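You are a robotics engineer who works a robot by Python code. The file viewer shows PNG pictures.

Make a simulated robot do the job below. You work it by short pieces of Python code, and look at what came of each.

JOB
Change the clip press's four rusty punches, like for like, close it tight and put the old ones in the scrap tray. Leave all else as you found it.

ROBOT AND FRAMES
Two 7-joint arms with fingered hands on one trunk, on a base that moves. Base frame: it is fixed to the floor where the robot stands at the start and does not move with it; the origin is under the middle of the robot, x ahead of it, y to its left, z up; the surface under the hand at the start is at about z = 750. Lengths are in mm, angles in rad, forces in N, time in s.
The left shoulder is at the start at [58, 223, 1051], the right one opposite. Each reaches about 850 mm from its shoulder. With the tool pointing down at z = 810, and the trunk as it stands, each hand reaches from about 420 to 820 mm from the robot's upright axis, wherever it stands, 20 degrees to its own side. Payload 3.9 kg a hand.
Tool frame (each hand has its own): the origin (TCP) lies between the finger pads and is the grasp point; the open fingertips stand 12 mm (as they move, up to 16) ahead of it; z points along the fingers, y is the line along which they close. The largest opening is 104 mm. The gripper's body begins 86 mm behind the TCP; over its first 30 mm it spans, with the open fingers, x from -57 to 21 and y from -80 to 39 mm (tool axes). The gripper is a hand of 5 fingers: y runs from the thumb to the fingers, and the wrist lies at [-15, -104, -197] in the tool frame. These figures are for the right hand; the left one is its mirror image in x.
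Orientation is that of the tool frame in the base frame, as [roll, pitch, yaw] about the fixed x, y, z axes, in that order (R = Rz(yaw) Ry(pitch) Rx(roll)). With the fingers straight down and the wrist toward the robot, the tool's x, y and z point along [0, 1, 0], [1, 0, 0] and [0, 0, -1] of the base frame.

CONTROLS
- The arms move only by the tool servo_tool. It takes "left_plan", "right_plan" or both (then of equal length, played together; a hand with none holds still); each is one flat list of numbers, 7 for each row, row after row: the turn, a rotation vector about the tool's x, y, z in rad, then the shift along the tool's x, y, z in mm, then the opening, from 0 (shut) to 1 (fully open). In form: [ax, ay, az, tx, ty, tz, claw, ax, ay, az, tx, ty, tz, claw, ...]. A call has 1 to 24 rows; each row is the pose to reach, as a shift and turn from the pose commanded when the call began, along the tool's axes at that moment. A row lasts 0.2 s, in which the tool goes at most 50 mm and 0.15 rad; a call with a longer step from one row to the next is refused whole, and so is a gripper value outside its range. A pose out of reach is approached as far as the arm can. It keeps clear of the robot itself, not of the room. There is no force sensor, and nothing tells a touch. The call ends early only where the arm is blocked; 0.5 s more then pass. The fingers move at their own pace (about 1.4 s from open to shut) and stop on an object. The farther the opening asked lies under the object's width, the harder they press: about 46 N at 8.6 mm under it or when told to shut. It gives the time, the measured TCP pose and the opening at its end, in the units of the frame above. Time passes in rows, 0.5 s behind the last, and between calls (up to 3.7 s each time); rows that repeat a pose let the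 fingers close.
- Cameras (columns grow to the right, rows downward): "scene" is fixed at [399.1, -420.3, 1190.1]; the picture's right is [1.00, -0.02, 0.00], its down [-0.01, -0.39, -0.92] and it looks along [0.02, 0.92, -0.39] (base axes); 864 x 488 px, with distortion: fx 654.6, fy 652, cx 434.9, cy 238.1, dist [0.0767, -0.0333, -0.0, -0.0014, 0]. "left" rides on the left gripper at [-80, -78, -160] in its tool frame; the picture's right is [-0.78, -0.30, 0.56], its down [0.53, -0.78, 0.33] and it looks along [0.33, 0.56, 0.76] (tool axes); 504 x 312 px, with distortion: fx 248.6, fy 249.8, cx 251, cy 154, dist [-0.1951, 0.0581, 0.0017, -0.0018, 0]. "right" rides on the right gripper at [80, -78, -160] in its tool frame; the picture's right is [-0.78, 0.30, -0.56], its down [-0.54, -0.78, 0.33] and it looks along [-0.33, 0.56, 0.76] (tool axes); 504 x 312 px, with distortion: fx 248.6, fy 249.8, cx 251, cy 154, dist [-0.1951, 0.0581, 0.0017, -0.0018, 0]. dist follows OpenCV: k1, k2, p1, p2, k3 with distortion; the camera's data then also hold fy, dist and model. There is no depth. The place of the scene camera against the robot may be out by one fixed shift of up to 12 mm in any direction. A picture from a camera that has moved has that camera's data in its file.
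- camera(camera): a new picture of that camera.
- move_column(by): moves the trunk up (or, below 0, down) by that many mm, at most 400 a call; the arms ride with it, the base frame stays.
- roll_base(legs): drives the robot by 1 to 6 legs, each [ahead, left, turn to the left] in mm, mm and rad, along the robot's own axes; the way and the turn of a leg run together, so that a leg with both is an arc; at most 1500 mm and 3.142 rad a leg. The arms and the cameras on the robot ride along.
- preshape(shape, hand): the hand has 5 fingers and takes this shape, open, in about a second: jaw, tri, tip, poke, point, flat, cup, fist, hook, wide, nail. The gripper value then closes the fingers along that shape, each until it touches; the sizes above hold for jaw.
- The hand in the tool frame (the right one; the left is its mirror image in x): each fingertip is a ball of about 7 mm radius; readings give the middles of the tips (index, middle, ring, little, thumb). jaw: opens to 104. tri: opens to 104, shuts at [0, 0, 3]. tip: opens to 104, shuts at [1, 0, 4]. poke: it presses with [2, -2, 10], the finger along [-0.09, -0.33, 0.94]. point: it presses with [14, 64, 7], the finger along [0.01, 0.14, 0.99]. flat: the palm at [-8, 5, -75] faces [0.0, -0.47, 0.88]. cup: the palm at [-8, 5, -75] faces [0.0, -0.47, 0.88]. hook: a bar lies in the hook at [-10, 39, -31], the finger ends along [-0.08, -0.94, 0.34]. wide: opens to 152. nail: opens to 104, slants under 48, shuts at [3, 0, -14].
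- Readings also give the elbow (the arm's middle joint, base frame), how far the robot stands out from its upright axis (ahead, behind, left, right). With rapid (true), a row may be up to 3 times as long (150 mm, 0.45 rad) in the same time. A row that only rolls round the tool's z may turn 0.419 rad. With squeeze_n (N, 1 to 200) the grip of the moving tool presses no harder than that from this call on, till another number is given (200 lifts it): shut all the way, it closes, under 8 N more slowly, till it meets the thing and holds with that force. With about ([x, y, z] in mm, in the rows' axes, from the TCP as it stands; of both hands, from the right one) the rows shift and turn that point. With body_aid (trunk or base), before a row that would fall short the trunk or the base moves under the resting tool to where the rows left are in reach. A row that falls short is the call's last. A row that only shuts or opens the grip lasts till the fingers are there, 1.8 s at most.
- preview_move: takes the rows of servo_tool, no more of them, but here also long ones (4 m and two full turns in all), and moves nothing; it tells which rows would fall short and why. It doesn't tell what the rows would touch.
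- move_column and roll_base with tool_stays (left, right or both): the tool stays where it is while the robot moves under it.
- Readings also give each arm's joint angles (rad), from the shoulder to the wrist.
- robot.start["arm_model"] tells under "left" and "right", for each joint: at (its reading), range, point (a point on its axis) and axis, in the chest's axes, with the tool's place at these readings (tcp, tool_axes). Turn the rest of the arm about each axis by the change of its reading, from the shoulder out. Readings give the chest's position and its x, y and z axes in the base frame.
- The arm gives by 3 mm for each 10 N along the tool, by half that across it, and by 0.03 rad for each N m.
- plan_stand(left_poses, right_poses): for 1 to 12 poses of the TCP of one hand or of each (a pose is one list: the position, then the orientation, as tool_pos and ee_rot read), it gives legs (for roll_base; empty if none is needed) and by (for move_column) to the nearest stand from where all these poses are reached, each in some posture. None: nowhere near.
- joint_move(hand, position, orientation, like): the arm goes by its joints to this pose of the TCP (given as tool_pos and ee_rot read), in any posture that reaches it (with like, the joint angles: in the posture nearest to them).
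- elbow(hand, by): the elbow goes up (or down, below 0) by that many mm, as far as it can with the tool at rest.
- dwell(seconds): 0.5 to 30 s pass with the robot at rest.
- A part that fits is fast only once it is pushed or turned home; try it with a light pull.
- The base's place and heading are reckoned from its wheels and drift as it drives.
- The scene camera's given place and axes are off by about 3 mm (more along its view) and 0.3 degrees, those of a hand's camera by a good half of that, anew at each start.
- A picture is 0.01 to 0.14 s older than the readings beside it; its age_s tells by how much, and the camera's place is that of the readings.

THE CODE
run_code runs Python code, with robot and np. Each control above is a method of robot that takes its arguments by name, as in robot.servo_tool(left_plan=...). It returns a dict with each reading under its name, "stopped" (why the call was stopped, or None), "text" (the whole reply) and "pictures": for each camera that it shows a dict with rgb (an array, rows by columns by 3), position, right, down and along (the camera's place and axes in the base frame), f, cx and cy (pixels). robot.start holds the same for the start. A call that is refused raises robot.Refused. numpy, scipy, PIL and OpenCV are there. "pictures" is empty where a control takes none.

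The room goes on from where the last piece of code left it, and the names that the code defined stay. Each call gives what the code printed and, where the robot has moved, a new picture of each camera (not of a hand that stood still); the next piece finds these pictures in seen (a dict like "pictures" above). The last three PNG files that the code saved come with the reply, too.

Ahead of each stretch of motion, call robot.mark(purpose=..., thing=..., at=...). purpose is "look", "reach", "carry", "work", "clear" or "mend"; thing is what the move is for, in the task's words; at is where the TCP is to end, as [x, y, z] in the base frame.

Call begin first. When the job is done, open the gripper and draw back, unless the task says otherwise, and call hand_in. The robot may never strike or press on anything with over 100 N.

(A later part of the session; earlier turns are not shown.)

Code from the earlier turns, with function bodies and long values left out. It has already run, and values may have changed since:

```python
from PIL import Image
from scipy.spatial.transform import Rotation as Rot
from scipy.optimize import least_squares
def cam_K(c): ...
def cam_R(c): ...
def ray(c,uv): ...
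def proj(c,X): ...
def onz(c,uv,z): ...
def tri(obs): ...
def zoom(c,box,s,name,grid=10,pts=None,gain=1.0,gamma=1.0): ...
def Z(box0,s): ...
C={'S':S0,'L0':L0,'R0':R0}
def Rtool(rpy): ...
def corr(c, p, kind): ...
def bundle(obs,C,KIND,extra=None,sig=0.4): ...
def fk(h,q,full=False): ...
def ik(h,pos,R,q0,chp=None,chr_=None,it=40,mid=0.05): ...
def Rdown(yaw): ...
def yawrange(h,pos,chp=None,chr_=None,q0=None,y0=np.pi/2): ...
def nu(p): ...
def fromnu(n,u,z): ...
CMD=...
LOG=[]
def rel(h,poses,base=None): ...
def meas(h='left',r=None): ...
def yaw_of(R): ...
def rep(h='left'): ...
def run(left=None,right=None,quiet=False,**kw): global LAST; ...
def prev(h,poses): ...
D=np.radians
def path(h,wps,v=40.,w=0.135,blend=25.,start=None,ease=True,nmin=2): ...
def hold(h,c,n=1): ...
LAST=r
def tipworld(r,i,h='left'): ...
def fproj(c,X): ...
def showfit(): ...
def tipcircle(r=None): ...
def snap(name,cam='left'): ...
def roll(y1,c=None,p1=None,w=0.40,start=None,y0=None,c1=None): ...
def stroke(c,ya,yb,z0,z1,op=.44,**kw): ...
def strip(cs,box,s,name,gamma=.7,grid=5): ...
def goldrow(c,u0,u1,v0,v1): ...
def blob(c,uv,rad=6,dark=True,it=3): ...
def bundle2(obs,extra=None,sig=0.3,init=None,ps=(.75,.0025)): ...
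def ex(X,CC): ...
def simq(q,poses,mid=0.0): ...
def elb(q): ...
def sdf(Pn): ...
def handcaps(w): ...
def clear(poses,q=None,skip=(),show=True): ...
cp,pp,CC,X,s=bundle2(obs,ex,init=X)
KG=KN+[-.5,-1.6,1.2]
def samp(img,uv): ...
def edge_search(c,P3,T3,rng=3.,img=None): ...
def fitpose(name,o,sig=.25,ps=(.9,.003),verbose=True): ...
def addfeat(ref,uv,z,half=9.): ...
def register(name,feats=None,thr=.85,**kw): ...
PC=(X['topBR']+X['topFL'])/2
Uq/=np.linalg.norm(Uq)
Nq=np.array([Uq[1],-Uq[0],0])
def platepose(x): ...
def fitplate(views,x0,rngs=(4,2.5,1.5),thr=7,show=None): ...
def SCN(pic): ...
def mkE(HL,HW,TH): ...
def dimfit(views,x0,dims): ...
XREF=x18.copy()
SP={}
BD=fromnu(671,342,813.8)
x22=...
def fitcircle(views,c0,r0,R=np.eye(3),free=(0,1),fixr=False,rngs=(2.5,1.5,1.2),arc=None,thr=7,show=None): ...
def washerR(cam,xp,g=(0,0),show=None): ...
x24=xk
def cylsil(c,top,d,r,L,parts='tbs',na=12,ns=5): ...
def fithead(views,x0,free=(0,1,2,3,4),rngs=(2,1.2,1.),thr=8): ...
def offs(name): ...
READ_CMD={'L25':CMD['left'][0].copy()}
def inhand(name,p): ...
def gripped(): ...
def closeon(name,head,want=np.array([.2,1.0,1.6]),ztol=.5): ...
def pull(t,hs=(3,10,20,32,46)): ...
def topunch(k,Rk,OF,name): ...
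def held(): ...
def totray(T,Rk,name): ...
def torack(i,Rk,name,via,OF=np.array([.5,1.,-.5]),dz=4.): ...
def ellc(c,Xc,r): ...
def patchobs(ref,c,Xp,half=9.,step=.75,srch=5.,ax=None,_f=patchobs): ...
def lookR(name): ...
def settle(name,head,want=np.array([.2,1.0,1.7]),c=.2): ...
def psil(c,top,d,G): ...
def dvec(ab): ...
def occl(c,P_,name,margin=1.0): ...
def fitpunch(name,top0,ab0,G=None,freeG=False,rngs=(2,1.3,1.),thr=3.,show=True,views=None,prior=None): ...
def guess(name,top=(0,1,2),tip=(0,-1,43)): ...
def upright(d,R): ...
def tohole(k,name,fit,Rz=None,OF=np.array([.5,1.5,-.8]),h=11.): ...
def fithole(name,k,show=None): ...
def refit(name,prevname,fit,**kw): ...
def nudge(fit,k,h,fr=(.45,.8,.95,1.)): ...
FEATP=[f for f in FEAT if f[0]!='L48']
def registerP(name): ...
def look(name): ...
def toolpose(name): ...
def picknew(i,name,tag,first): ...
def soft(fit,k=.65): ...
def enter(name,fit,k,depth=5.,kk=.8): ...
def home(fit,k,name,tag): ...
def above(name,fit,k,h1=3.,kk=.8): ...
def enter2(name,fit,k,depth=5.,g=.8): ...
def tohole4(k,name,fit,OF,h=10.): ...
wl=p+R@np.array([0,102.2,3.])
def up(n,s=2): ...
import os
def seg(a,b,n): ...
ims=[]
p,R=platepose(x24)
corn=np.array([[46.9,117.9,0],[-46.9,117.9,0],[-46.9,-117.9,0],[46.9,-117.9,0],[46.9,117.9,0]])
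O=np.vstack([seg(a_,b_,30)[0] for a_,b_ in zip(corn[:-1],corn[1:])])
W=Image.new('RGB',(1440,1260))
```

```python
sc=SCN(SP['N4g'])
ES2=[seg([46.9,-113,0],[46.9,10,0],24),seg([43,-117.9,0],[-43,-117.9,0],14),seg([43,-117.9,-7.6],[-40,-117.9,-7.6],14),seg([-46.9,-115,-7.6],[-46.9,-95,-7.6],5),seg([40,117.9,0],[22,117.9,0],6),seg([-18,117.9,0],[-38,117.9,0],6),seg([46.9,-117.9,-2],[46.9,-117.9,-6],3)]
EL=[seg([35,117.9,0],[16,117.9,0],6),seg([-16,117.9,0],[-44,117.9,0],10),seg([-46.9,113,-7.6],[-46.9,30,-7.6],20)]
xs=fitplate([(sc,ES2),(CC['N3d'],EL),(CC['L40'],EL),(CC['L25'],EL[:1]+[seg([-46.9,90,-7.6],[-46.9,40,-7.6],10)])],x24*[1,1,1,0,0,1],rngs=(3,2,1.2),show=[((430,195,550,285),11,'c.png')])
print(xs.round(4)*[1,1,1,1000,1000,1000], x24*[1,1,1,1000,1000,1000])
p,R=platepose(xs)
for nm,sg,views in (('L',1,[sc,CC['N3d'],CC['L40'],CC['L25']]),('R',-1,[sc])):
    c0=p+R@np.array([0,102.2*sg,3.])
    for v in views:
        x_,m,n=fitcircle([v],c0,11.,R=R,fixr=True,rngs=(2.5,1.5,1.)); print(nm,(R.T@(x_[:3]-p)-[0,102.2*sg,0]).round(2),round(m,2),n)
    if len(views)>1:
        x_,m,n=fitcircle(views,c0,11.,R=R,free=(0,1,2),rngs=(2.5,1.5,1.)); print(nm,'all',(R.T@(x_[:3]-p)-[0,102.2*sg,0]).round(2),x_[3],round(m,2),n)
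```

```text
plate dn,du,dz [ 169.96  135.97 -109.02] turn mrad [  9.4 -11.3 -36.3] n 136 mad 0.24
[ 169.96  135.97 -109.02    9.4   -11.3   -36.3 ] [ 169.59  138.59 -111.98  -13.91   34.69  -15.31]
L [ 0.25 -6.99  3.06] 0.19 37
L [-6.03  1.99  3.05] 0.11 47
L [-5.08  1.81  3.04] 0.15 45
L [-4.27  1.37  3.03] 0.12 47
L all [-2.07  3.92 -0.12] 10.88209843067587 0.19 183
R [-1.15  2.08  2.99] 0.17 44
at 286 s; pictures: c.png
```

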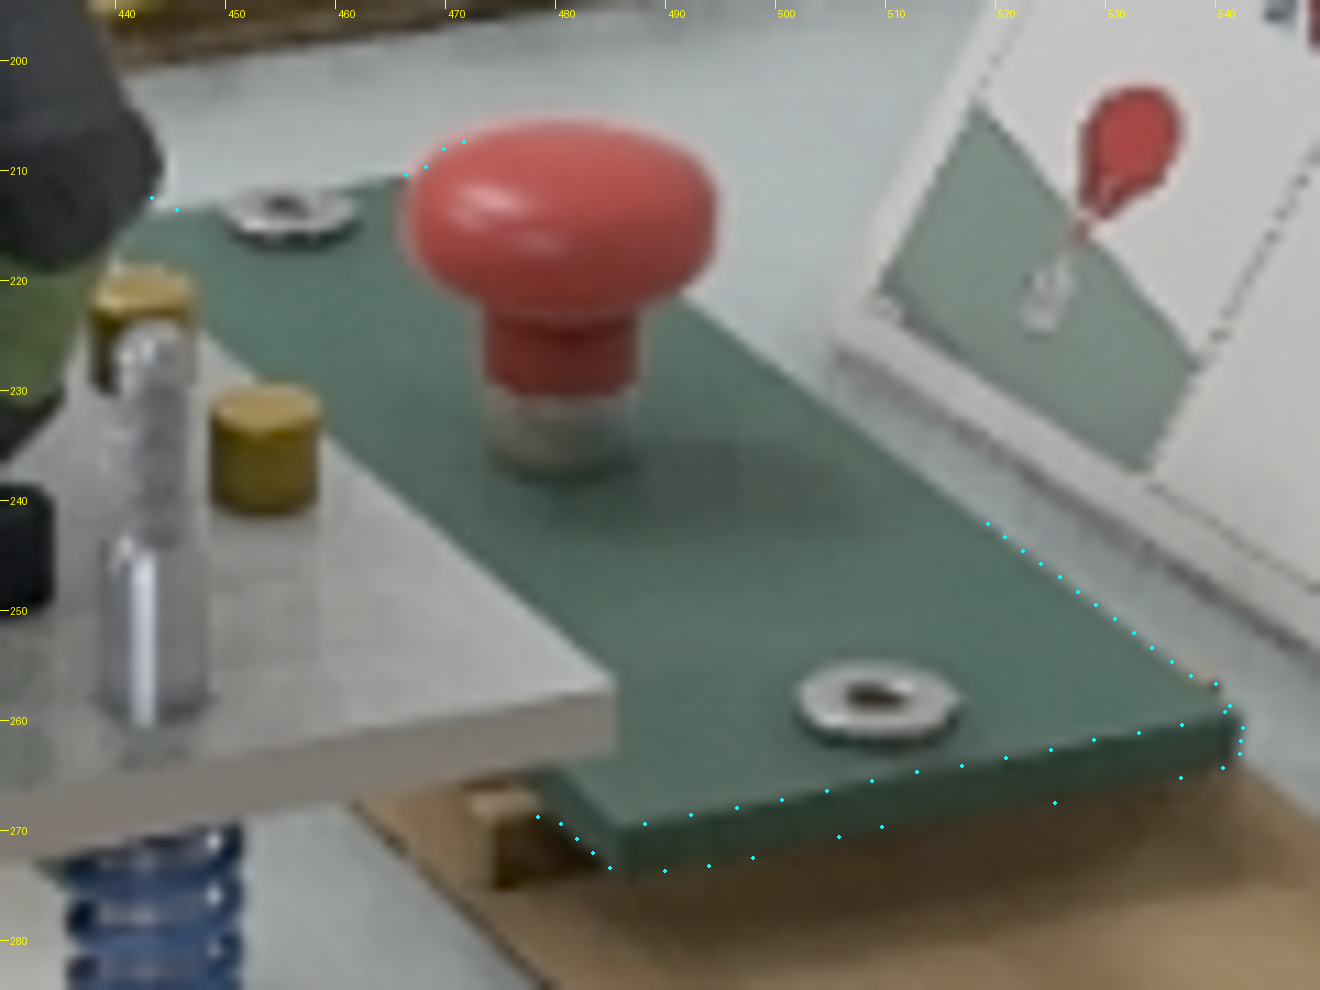

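```python
def fitflat(views,x0,free=(0,1,2,5),rngs=(2,1.3,1.),thr=5,show=None):
    x=np.array(x0,float); fr=list(free)
    for rng in rngs:
        p,R=platepose(x); D_=[]
        for c,E in views:
            M=np.vstack([e[0] for e in E]);T=np.vstack([e[1] for e in E])
            uv,n,g=edge_search(c,p+M@R.T,T@R.T,rng); k=g>thr; D_.append((c,M[k],uv[k],n[k]))
        def f(y):
            z=x.copy(); z[fr]=y; p,R=platepose(z); return np.concatenate([((fproj(c,p+M@R.T)-uv)*n).sum(1) for c,M,uv,n in D_])
        s_=least_squares(f,x[fr],loss='cauchy',f_scale=.3,x_scale=np.array([1,1,1,.01,.01,.01])[fr]); x[fr]=s_.x
    print('plate',x[:3].round(2),(x[3:]*1000).round(1),'n',len(s_.fun),'mad %.2f'%np.median(np.abs(s_.fun)))
    if show:
        for (c,M,uv,n),(box,sc_,nm) in zip(D_,show): zoom(c,box,sc_,nm,pts=uv,gamma=.7)
    return x
sc=SCN(SP['N3d'])
ES2=[seg([46.9,-110,0],[46.9,10,0],24),seg([43,-117.9,0],[-43,-117.9,0],14),seg([-46.9,-115,0],[-46.9,-97,0],5),seg([20,117.9,0],[14,117.9,0],3),seg([-16,117.9,0],[-42,117.9,0],8),seg([46.9,-117.9,-2],[46.9,-117.9,-6],3)]
xs=fitflat([(sc,ES2)],[169.6,138.6,-111.5,0,0,-.02],show=[((420,195,550,285),11,'c.png')])
for z in (-112,-111,-110): xz=fitflat([(sc,ES2)],[169.6,138.6,z,0,0,-.02],free=(0,1,5))
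p,R=platepose(xs)
for nm,sg in (('L',1),('R',-1)):
    c0=p+R@np.array([0,102.2*sg,3.]); x_,m,n=fitcircle([sc],c0,11.,R=R,fixr=True,rngs=(2,1.2,.8),arc=.2); print(nm,(R.T@(x_[:3]-p)-[0,102.2*sg,0]).round(2),round(m,2),n)
EL=[seg([33,117.9,0],[16,117.9,0],6),seg([-16,117.9,0],[-44,117.9,0],10),seg([-46.9,113,0],[-46.9,30,0],20)]
for n_ in ['N3d','N3e','L40','L25','L27']:
    xv=fitflat([(CC[n_],EL)],xs,free=(0,1),rngs=(1.3,1.,.8),thr=3); p,R=platepose(xv)
    x_,m,n=fitcircle([CC[n_]],p+R@np.array([0,102.2,3.]),11.,R=R,fixr=True,rngs=(2,1.2,.8)); print(n_,(R.T@(x_[:3]-p)-[0,102.2,0]).round(2),round(m,2),n)
```

```text
plate [ 167.51  138.88 -111.57] [ 0.   0.  -6.4] n 55 mad 0.06
plate [ 168.03  139.71 -112.  ] [ 0.   0.  -6.8] n 55 mad 0.06
plate [ 166.83  137.82 -111.  ] [ 0.  0. -6.] n 55 mad 0.07
plate [ 165.61  135.89 -110.  ] [ 0.   0.  -5.2] n 53 mad 0.07
L [-2.99 -0.63  3.  ] 0.13 19
R [0.13 1.57 3.  ] 0.08 17
plate [ 168.02  138.98 -111.57] [ 0.   0.  -6.4] n 36 mad 0.09
N3d [2.88 1.26 3.  ] 0.07 45
plate [ 167.52  138.42 -111.57] [ 0.   0.  -6.4] n 34 mad 0.07
N3e [2.87 1.13 3.  ] 0.07 45
plate [ 168.42  139.1  -111.57] [ 0.   0.  -6.4] n 36 mad 0.10
L40 [3.13 0.95 3.  ] 0.1 45
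plate [ 168.92  139.25 -111.57] [ 0.   0.  -6.4] n 27 mad 0.08
L25 [2.87 1.03 3.  ] 0.08 46
plate [ 169.02  139.35 -111.57] [ 0.   0.  -6.4] n 29 mad 0.07
L27 [2.95 1.34 3.  ] 0.05 45
at 286 s; pictures: c.png
```

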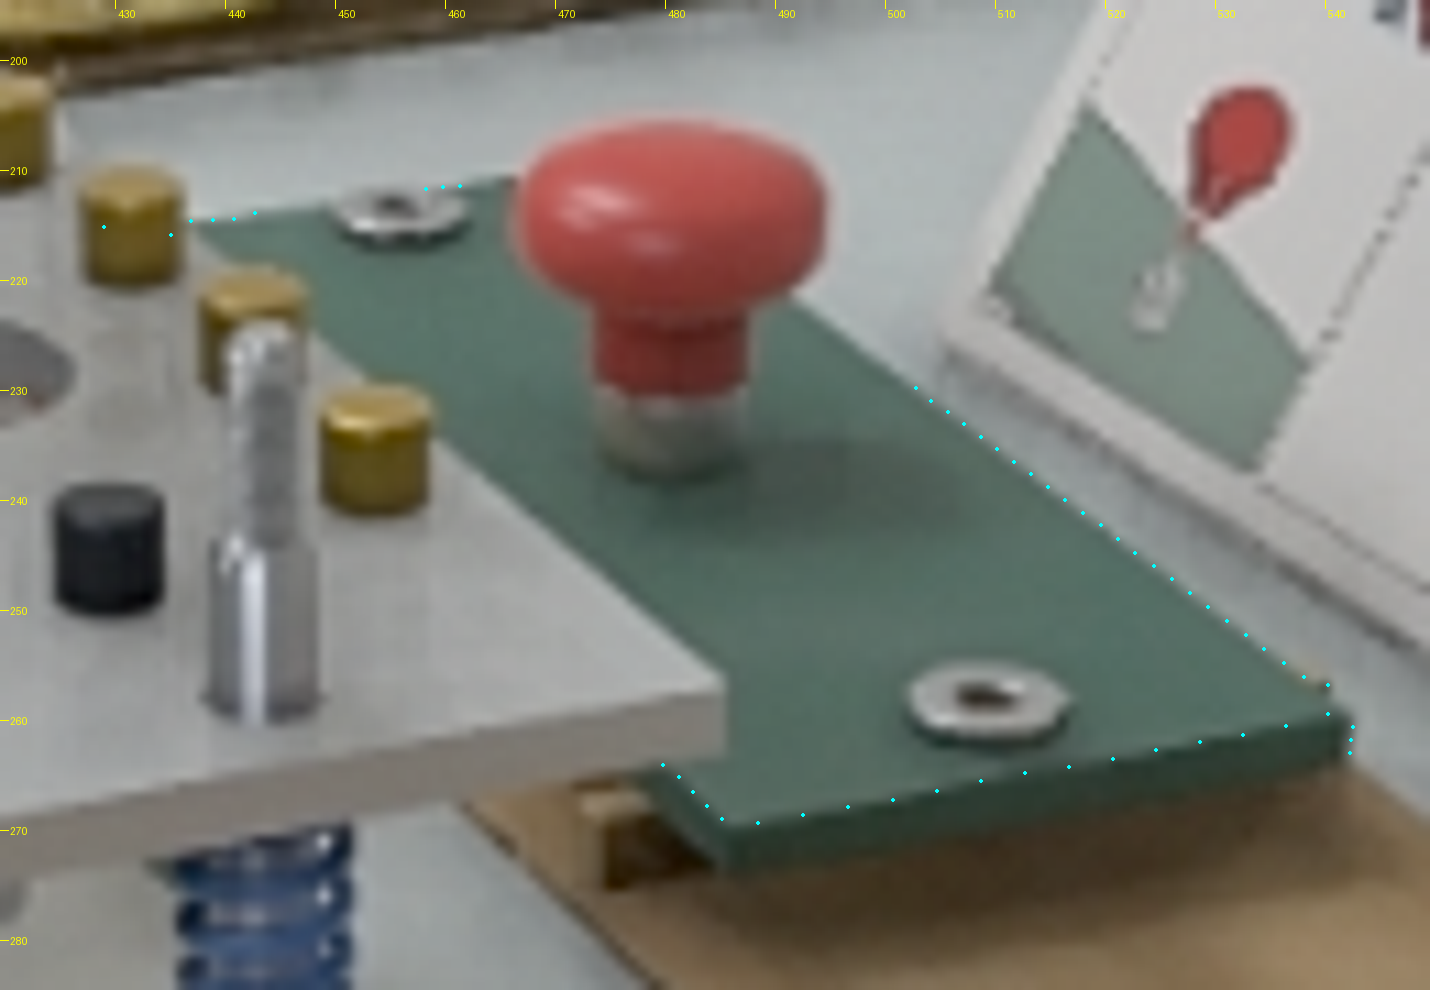

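```python
xs=np.array([167.9,138.9,-111.6,0,0,-.0064]); pk,Rk_=platepose(xs); print(pk,nu(pk))
YK=D(92); RK=Rdown(YK)
tK=pk+[-.7,-1.5,40.6]
p0=CMD['left'][0].copy()
ps=path('left',[(p0+[0,0,40],None,.24),(p0+[8,14,72],None,.3),(tK+[-10,-15,125],RK,.62),(tK+[0,0,50],RK,.62),(tK+[0,0,3],RK,.62)],blend=35,v=38); ps+=[ps[-1]]
clear(ps,skip=('knob','tplate')); print([nu(p).round(0).tolist() for p,_,_ in ps]); print(prev('left',ps))
print([ (f[0],f[1].round(0).tolist()) for f in FEATP])
```

```text
[500.34 563.24 774.57] [669.93 344.62 774.57]
rows 14 q_end [-0.53  1.67  0.49  1.51  1.65 -0.73  0.03] elbow [  98.  548. 1072.] max ik err 0.0 [(('index', 'studR'), 19, 0), (('index2', 'studR'), 19, 0), (('mid', 'studR'), 28, 0), (('index', 'plates'), 28, 0), (('thumb', 'plates'), 34, 0)]
[[464.0, 161.0, 899.0], [469.0, 166.0, 935.0], [492.0, 186.0, 951.0], [519.0, 211.0, 949.0], [547.0, 235.0, 947.0], [574.0, 260.0, 946.0], [602.0, 285.0, 944.0], [629.0, 310.0, 942.0], [653.0, 332.0, 927.0], [663.0, 340.0, 892.0], [668.0, 343.0, 855.0], [669.0, 343.0, 829.0], [669.0, 343.0, 818.0], [669.0, 343.0, 818.0]]
every row is in reach
left fingertips at the last pose, as now bent (base frame): [[520.0, 555.0, 813.0], [520.0, 573.0, 813.0], [492.0, 588.0, 873.0], [490.0, 599.0, 879.0], [478.0, 562.0, 814.0]]
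[('L18', [381.0, 248.0, 765.0]), ('L18', [300.0, 460.0, 765.0]), ('L18', [404.0, 191.0, 782.0]), ('L18', [604.0, 266.0, 769.0]), ('L18', [545.0, 154.0, 771.0]), ('L18', [379.0, 279.0, 771.0]), ('L18', [319.0, 436.0, 771.0]), ('L18', [331.0, 375.0, 764.0]), ('L18', [346.0, 329.0, 764.0]), ('L18', [620.0, 406.0, 764.0]), ('L18', [585.0, 500.0, 764.0]), ('L18', [579.0, 208.0, 764.0]), ('L18', [536.0, 261.0, 755.0]), ('L18', [491.0, 220.0, 762.0]), ('L18', [539.0, 238.0, 762.0]), ('L25', [327.0, 376.0, 764.0]), ('L25', [347.0, 329.0, 764.0]), ('L25', [520.0, 370.0, 764.0]), ('L25', [619.0, 407.0, 764.0]), ('L25', [693.0, 420.0, 790.0]), ('L25', [674.0, 424.0, 755.0]), ('L25', [419.0, 152.0, 782.0]), ('L25', [434.0, 112.0, 782.0]), ('L25', [449.0, 73.0, 782.0])]
at 286 s; pictures: scene
```

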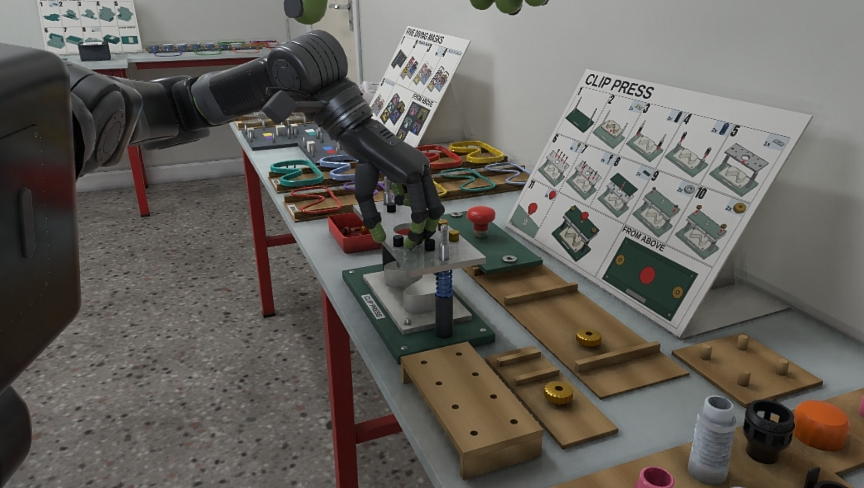

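```python
ps=path('left',[(p0+[0,0,40],None,.24),(p0+[8,14,72],None,.3),(tK+[-10,-15,125],RK,.62),(tK+[0,0,50],RK,.62),(tK,RK,.62)],blend=35,v=38); ps+=[ps[-1]]
robot.mark(purpose='reach',thing='top plate, by its knob',at=tK.round(1).tolist())
run(left=ps); snap('K1'); CC['K1']=corr(C['K1'],cp['left'],0); SP['K1']=robot.camera(camera='scene')['pictures']['scene']
c=CC['K1']; p,R=platepose(xs)
zoom(c,(150,80,450,312),5,'b.png',gamma=.7,pts=fproj(c,p+O@R.T))
```

```text
left t 289.2 pos [500.1 562.5 812.2] err [ 0.46  0.76 -2.97] roterr(mrad) [-1.  2.  4.] yaw 92.2 w 62.4 stop None
at 289 s; pictures: scene, left, b.png
```

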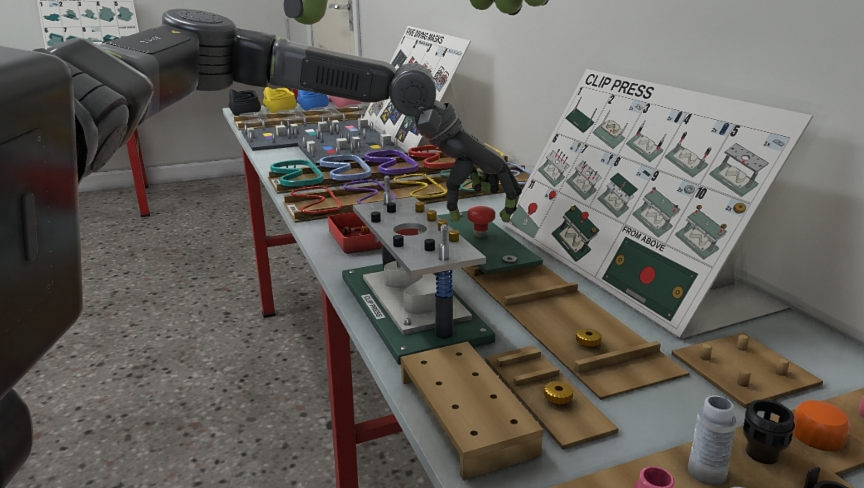

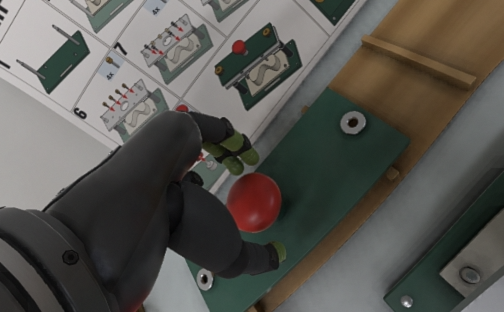

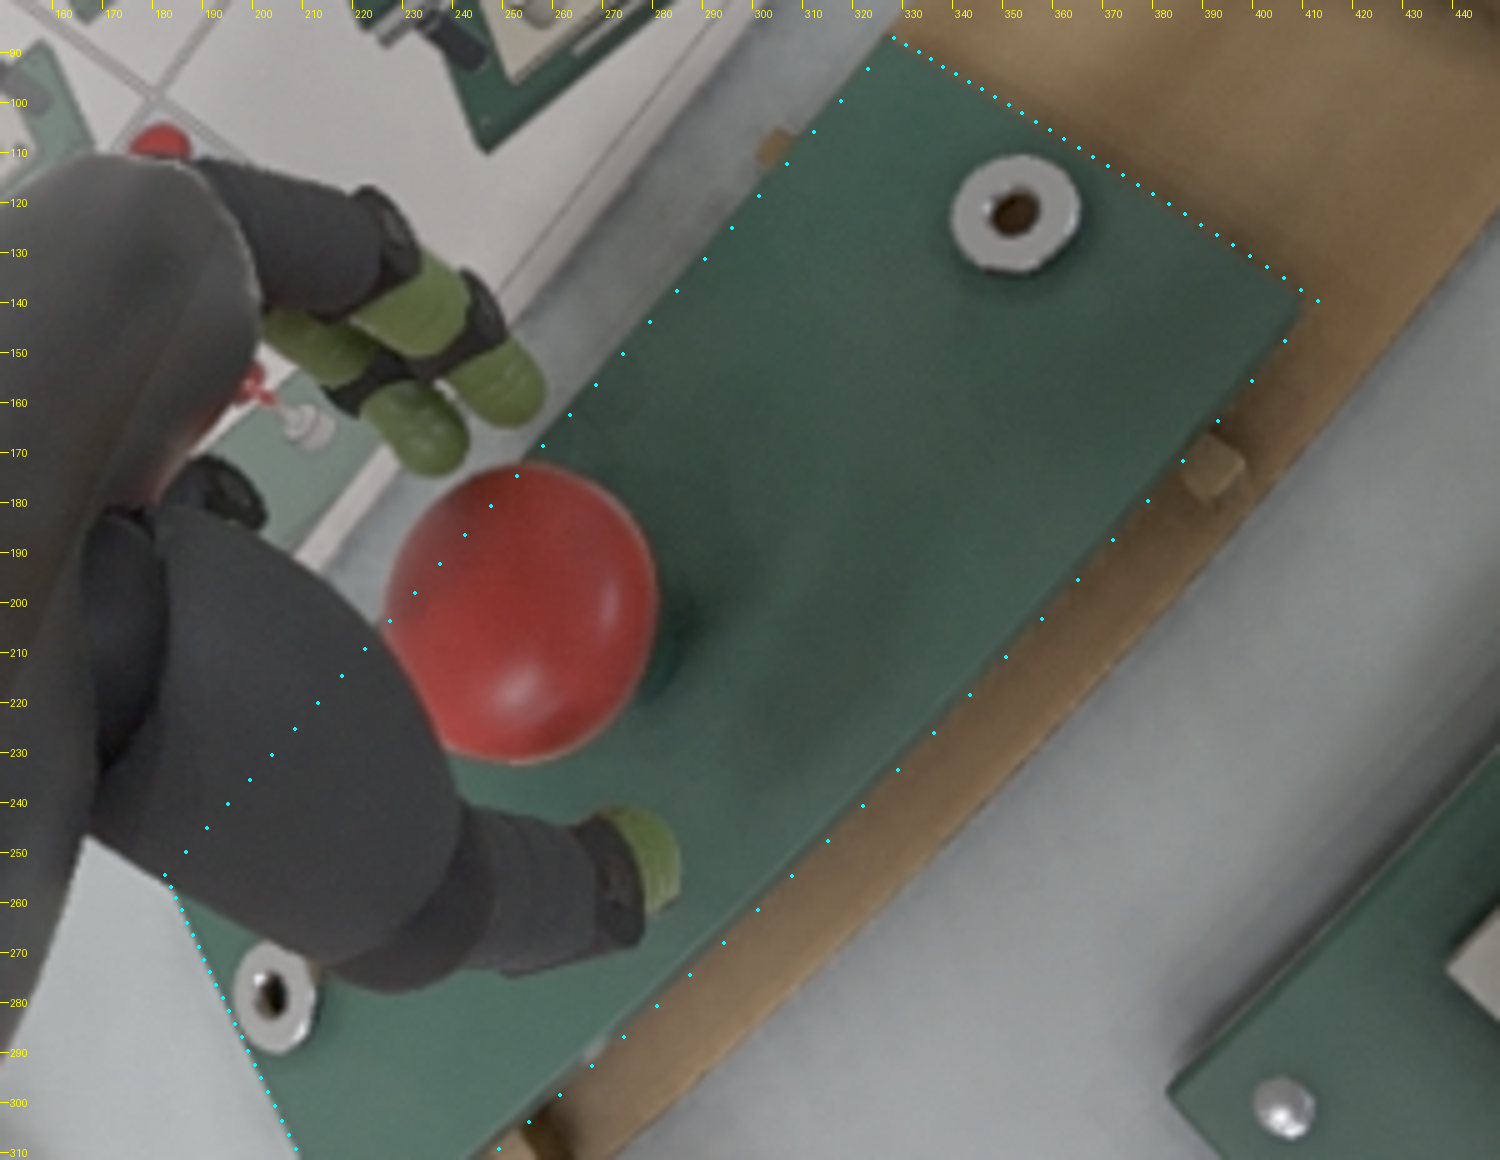

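```python
EK=[seg([46.9,-113,0],[46.9,-20,0],22),seg([43,-117.9,0],[16,-117.9,0],8),seg([-14,-117.9,0],[-43,-117.9,0],8),seg([-46.9,-113,0],[-46.9,-80,0],8),seg([-46.9,-50,-3.],[-46.9,10,-3.],2),seg([40,117.9,0],[16,117.9,0],7),seg([-14,117.9,0],[-24,117.9,0],4)]
c=CC['K1']
# which front edge is the outline here?
print(c['position'], (c['position']-pk)@Nq,(c['position']-pk)@Uq)
EK=[seg([46.9,-113,0],[46.9,-20,0],22),seg([43,-117.9,0],[16,-117.9,0],8),seg([-14,-117.9,0],[-43,-117.9,0],8),seg([-46.9,-113,-7.6],[-46.9,80,-7.6],30),seg([40,117.9,0],[16,117.9,0],7),seg([-14,117.9,0],[-24,117.9,0],4)]
xk=fitflat([(c,EK)],xs,rngs=(3,1.5,1.),show=[((150,80,450,312),5,'b.png')])
xk6=fitflat([(c,EK)],xk,free=range(6),rngs=(1.5,1.))
def washers(c,x,g=((2.9,1.1),(0,1.5)),show=None,z=3.):
    p,R=platepose(x); out=[]
    for sg,gg,i in ((1,g[0],0),(-1,g[1],1)):
        x_,m,n=fitcircle([c],p+R@np.array([gg[0],102.2*sg+gg[1],z]),11.,R=R,rngs=(2,1.2,.8),show=None if show is None else [show[i]])
        o=R.T@(x_[:3]-p)-[0,102.2*sg,0]; print(' washer','LR'[i],o[:2].round(2),'r %.2f mad %.2f'%(x_[3],m),n); out.append(x_[:3])
    return out
washers(c,xk,show=['wl.png','wr.png']); washers(c,xk6)
tp,tR=toolpose('K1'); p,R=platepose(xk); print('plate centre in tool',tR.T@(p-tp),tp-CMD['left'][0])
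for n,x in (('L18',XREF),('L19',XREF),('L22',x22)):
    tp,tR=toolpose(n); print(n,tR.T@(platepose(x)[0]-tp))
```

```text
[428.23 478.22 972.74] -97.64748910349256 -53.77121043355182
plate [ 170.47  139.36 -111.89] [ 0.   0.  -8.5] n 71 mad 0.10
plate [ 170.34  139.68 -111.58] [ -5.6   4.7 -10.4] n 72 mad 0.09
 washer L [2.15 1.06] r 10.91 mad 0.17 43
 washer R [-0.61  0.3 ] r 10.84 mad 0.13 48
 washer L [2.22 0.92] r 10.95 mad 0.19 43
 washer R [-0.73  0.17] r 10.79 mad 0.15 48
plate centre in tool [ 1.97  1.92 38.44] [ 1.11  0.71 -2.46]
L18 [-1.83 -1.45 38.4 ]
L19 [ 0.1   0.05 39.28]
L22 [ 1.3  -0.36 40.44]
at 289 s; pictures: b.png, wl.png, wr.png
```

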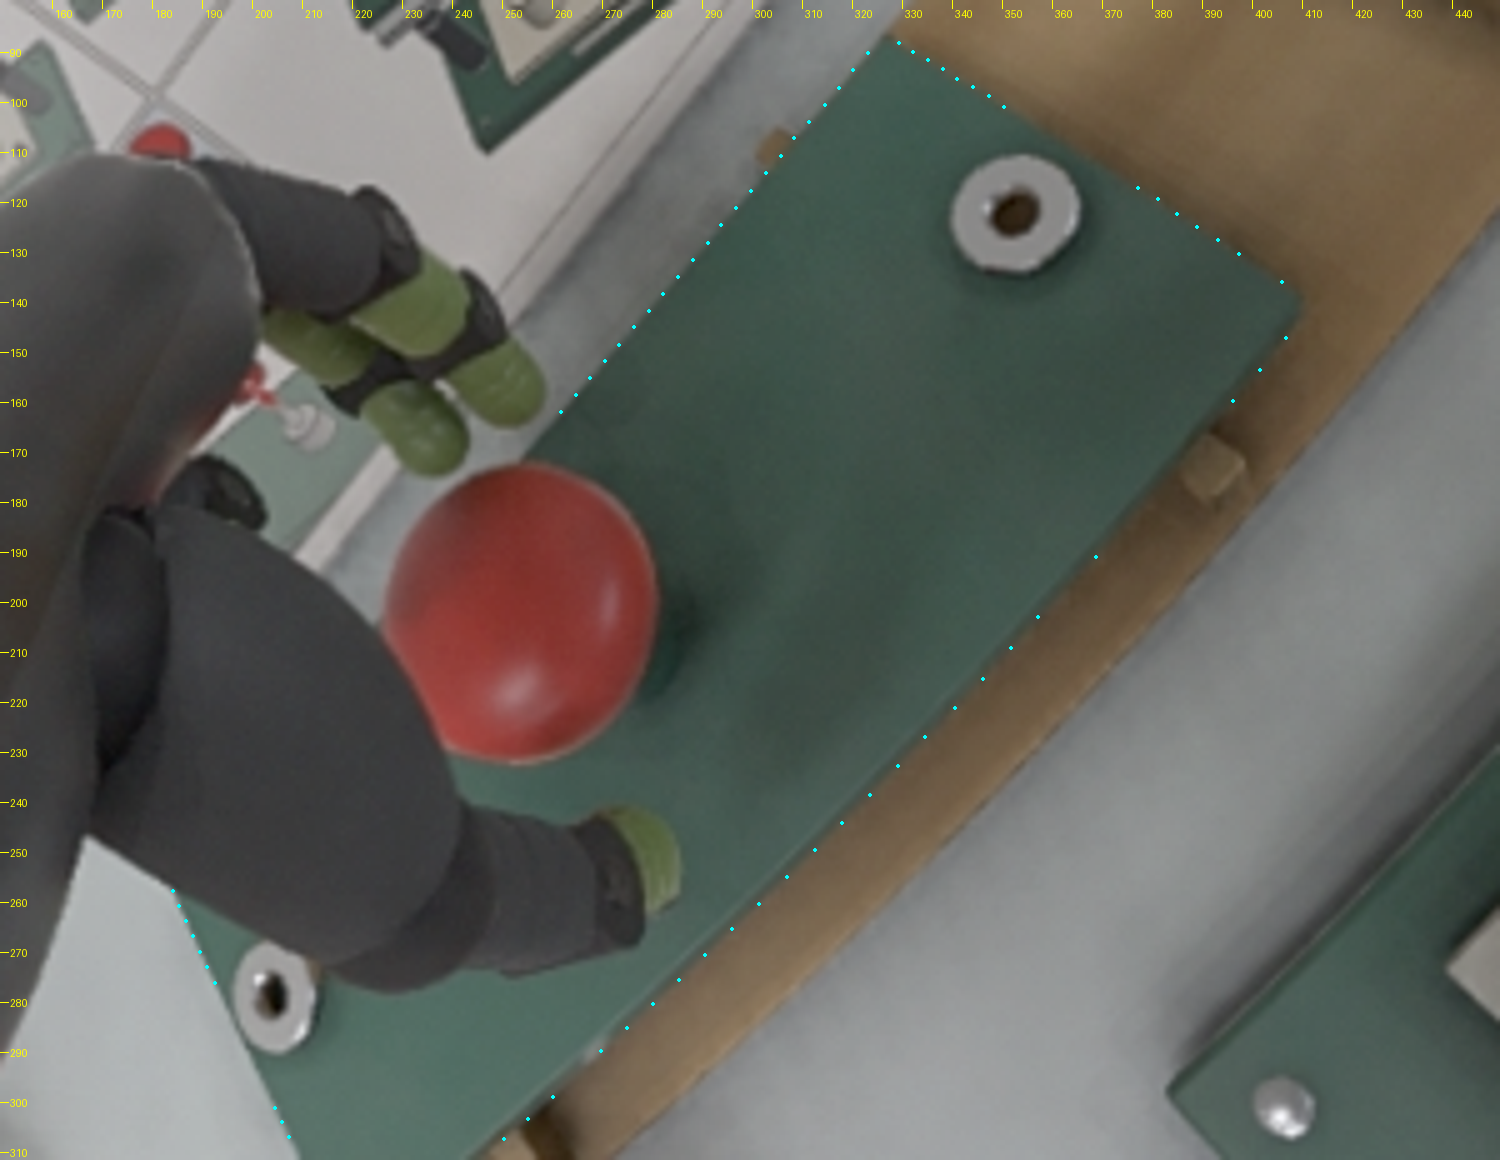

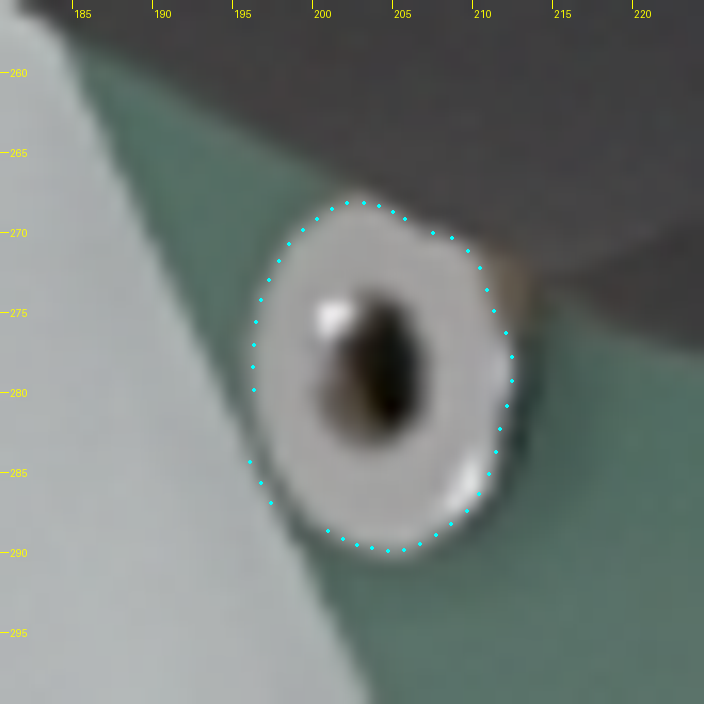

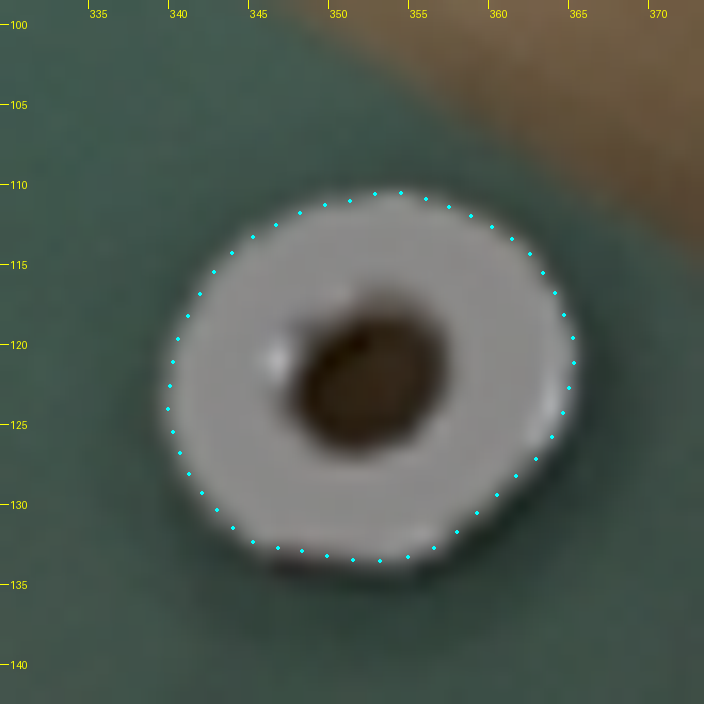

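```python
t=CMD['left'][0]+RK@np.array([1.5,1.7,-.4])
run(left=[(t,RK,.62),(t,RK,0.)],squeeze_n=30); print(LAST['left_fingertips'])
snap('K2'); CC['K2']=corr(C['K2'],cp['left'],0); c=CC['K2']
xk2=fitflat([(c,EK)],xk,rngs=(3,1.5,1.)); washers(c,xk2,g=((2.2,1),(-.6,.3)))
tp,tR=toolpose('K2'); p,R=platepose(xk2); print('plate centre in tool',tR.T@(p-tp),tp-CMD['left'][0])
zoom(c,(150,80,450,312),4,'b.png',gamma=.7)
```

```text
left t 291.5 pos [501.7 563.9 813.7] err [ 0.42  0.6  -1.87] roterr(mrad) [-0.  2.  5.] yaw 92.3 w 33.0 stop None
[[-10.3, 24.1, 4.1], [7.7, 25.7, 3.8], [24.2, -6.7, -63.1], [35.8, -8.2, -68.0], [-1.2, -28.3, 3.2]]
plate [ 170.44  139.03 -112.04] [  0.    0.  -17.8] n 72 mad 0.27
 washer L [0.1  0.82] r 10.92 mad 0.09 44
 washer R [-0.76  0.17] r 10.94 mad 0.14 48
plate centre in tool [ 0.2   0.51 38.98] [ 0.98  0.74 -2.45]
at 291 s; pictures: scene, left, b.png
```

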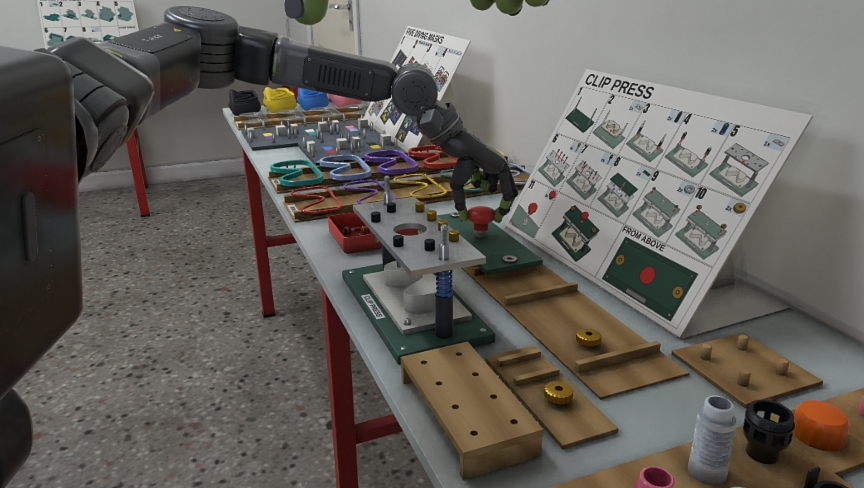

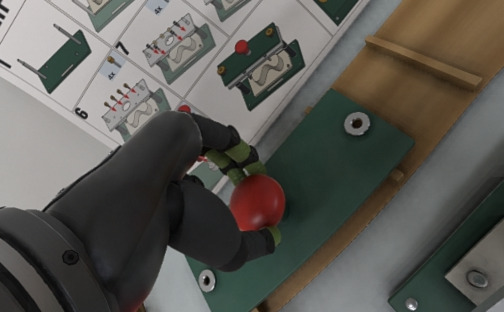

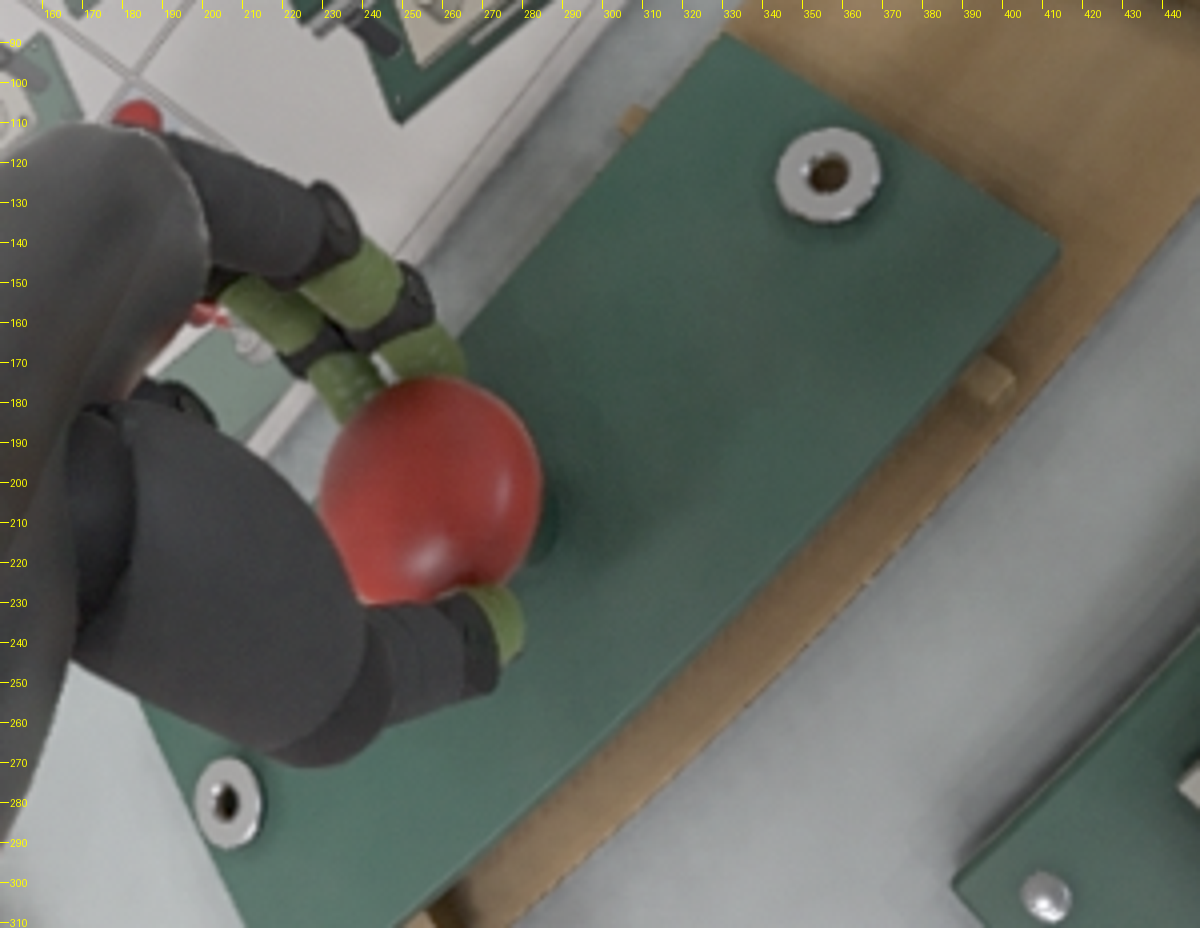

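```python
robot.mark(purpose='carry',thing='top plate with its washers',at=[392.4,372.9,927.2])
p0=CMD['left'][0].copy()
run(left=[(p0+[0,0,d],RK,0.) for d in (2,6,14,26,42,60,76,88,94)])
snap('K3'); CC['K3']=corr(C['K3'],cp['left'],0); c=CC['K3']; SP['K3']=robot.camera(camera='scene')['pictures']['scene']
def xfrom(p,R):
    B=np.c_[Nq,Uq,[0,0,1.]]; return np.r_[B.T@(p-PC),Rot.from_matrix(B.T@R).as_rotvec()]
def carryx(x,n0,n1):
    tp0,tR0=toolpose(n0); tp,tR=toolpose(n1); p,R=platepose(x); M=tR@tR0.T; return xfrom(tp+M@(p-tp0),M@R)
g=carryx(xk2,'K2','K3'); print(g)
xk3=fitflat([(c,EK)],g,free=range(6),rngs=(4,2.5,1.5,1.),show=[((150,80,450,312),5,'b.png')]); w3=washers(c,xk3,g=((1,1),(-.6,.3)))
tp,tR=toolpose('K3'); p,R=platepose(xk3); print('plate centre in tool',tR.T@(p-tp),tp-CMD['left'][0])
```

```text
left t 293.8 pos [500.5 565.1 908.9] err [-0.78  1.8  -0.67] roterr(mrad) [-1. -1.  4.] yaw 92.2 w 0.0 stop None
[168.24 140.16 -16.3   -0.    -0.    -0.02]
plate [174.59 142.96 -18.53] [ 27.5  37.7 -51.4] n 25 mad 0.20
 washer L [3.2  2.83] r 12.26 mad 0.24 11
 washer R [-1.05  1.56] r 11.65 mad 0.24 12
plate centre in tool [ 4.88  5.63 41.21] [-1.51  1.02 -0.72]
at 294 s; pictures: scene, left, b.png
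```

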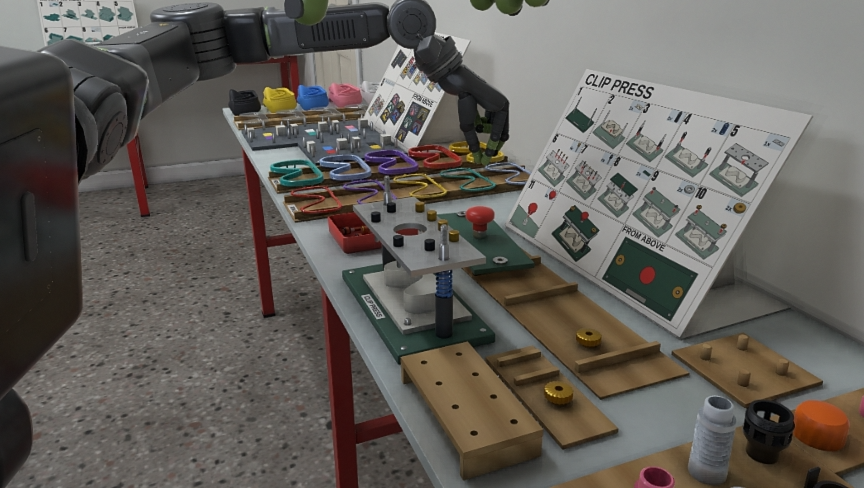

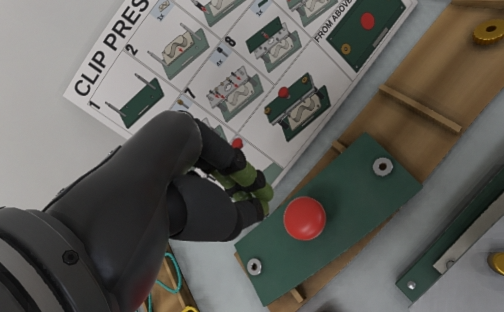

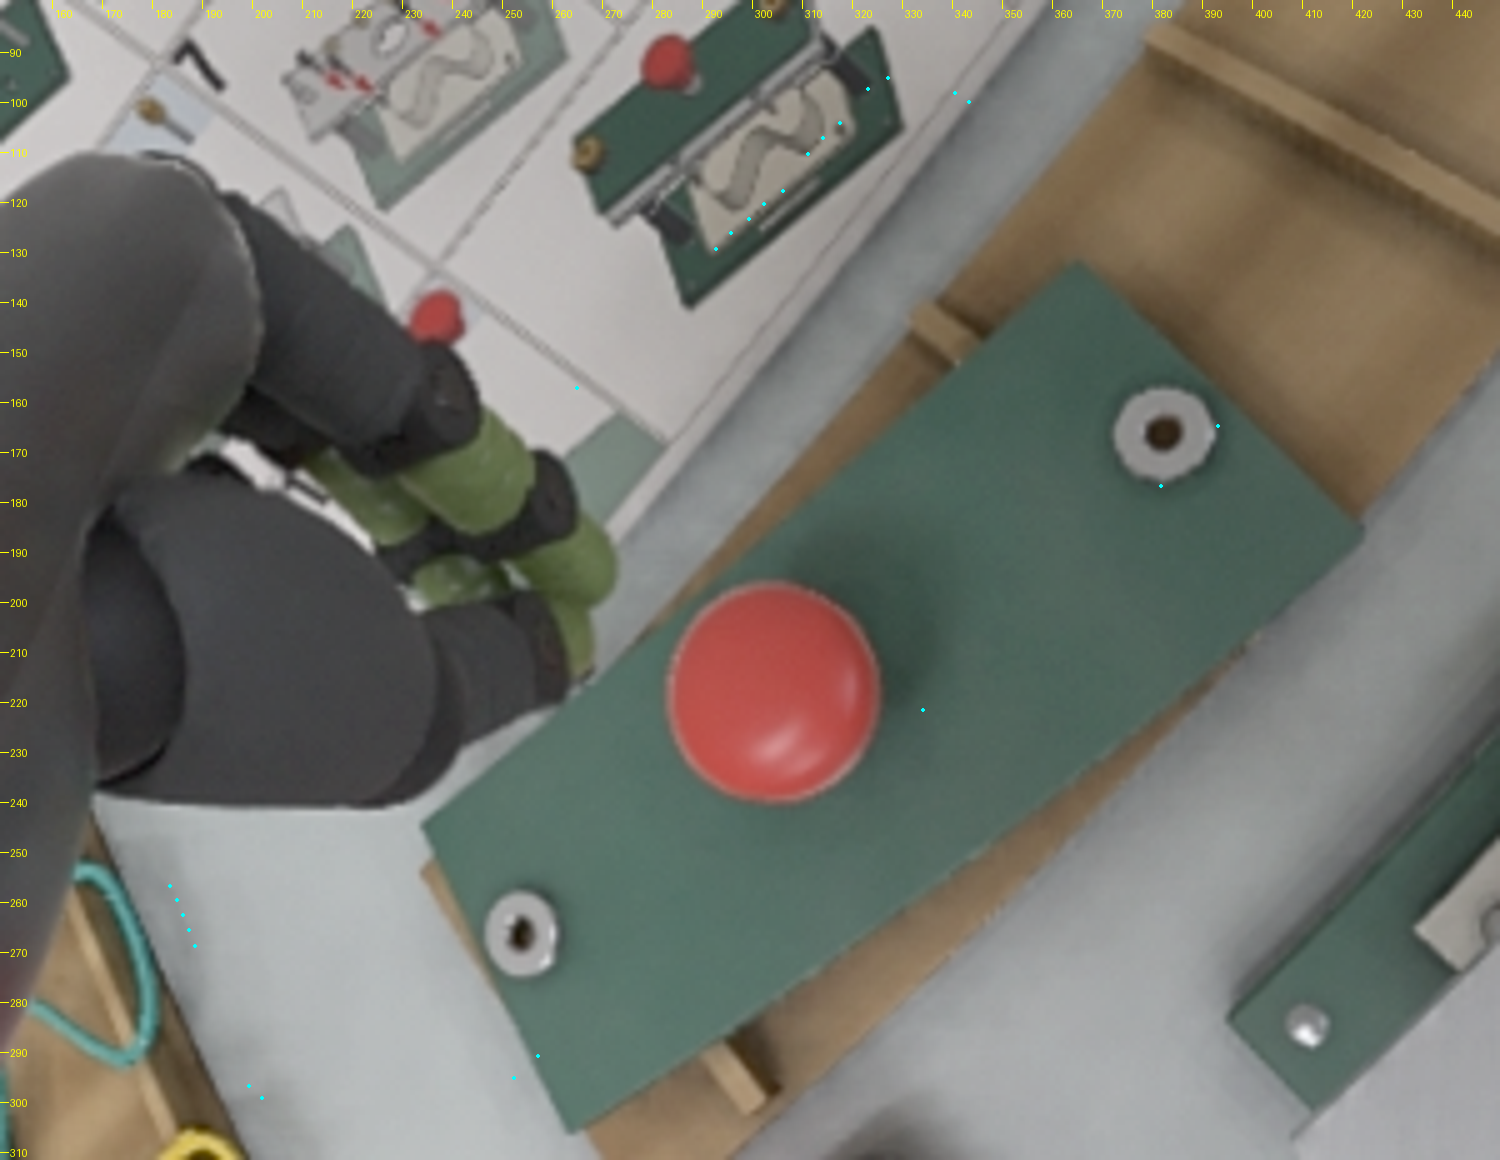

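```python
c=CC['K3']; sc=SCN(SP['K3'])
cs=[onz(c,np.array(u,float),774.5) for u in ((365.3,131.3),(422.5,184.5),(233.7,244.3))]
print(cs)
ctr=(cs[1]+cs[2])/2; d=cs[2]-cs[0]; yaw=np.arctan2(d[1],d[0])-np.arctan2(Uq[1],Uq[0]); print(ctr,np.degrees(yaw))
g=np.r_[(ctr-PC)@Nq,(ctr-PC)@Uq,-111.7,0,0,yaw]
EF=[seg([46.9,-113,0],[46.9,113,0],40),seg([43,-117.9,0],[16,-117.9,0],8),seg([-14,-117.9,0],[-43,-117.9,0],8),seg([-46.9,-113,-7.6],[-46.9,113,-7.6],40),seg([43,117.9,0],[16,117.9,0],7),seg([-16,117.9,0],[-43,117.9,0],7)]
xk3=fitflat([(c,EF)],g,rngs=(3,1.5,1.),show=[((220,120,440,312),6,'b.png')]); x6=fitflat([(c,EF)],xk3,free=range(6),rngs=(1.5,1.))
w3=washers(c,xk3,g=((1,1),(-.6,.3)))
ES3=[seg([46.9,-110,0],[46.9,0,0],24),seg([43,-117.9,0],[-30,-117.9,0],14),seg([46.9,-117.9,-2],[46.9,-117.9,-6],3)]
xs3=fitflat([(sc,ES3)],xk3,free=(0,1,5),rngs=(3,1.5,1.))
p,R=platepose(xs3)
P=[p+[dx,0,z] for z in (0,10,20,30,40,50) for dx in (-22,-11,0,11,22)]
zoom(sc,(455,198,505,246),24,'c.png',gamma=.7,pts=fproj(sc,np.array(P)),grid=5)
```

```text
[array([570.64, 458.47, 774.5 ]), array([481.43, 436.57, 774.5 ]), array([518.26, 687.68, 774.5 ])]
[499.85 562.12 774.5 ] -7.986087100644961
plate [ 166.95  139.04 -111.68] [   0.     0.  -140.7] n 106 mad 0.17
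plate [ 166.97  139.12 -111.48] [  -1.9   10.  -140.6] n 105 mad 0.17
 washer L [1.68 0.07] r 10.86 mad 0.12 48
 washer R [-1.54  0.71] r 10.84 mad 0.13 48
plate [ 166.28  139.12 -111.68] [   0.     0.  -140.2] n 36 mad 0.08
at 294 s; pictures: b.png, c.png
```

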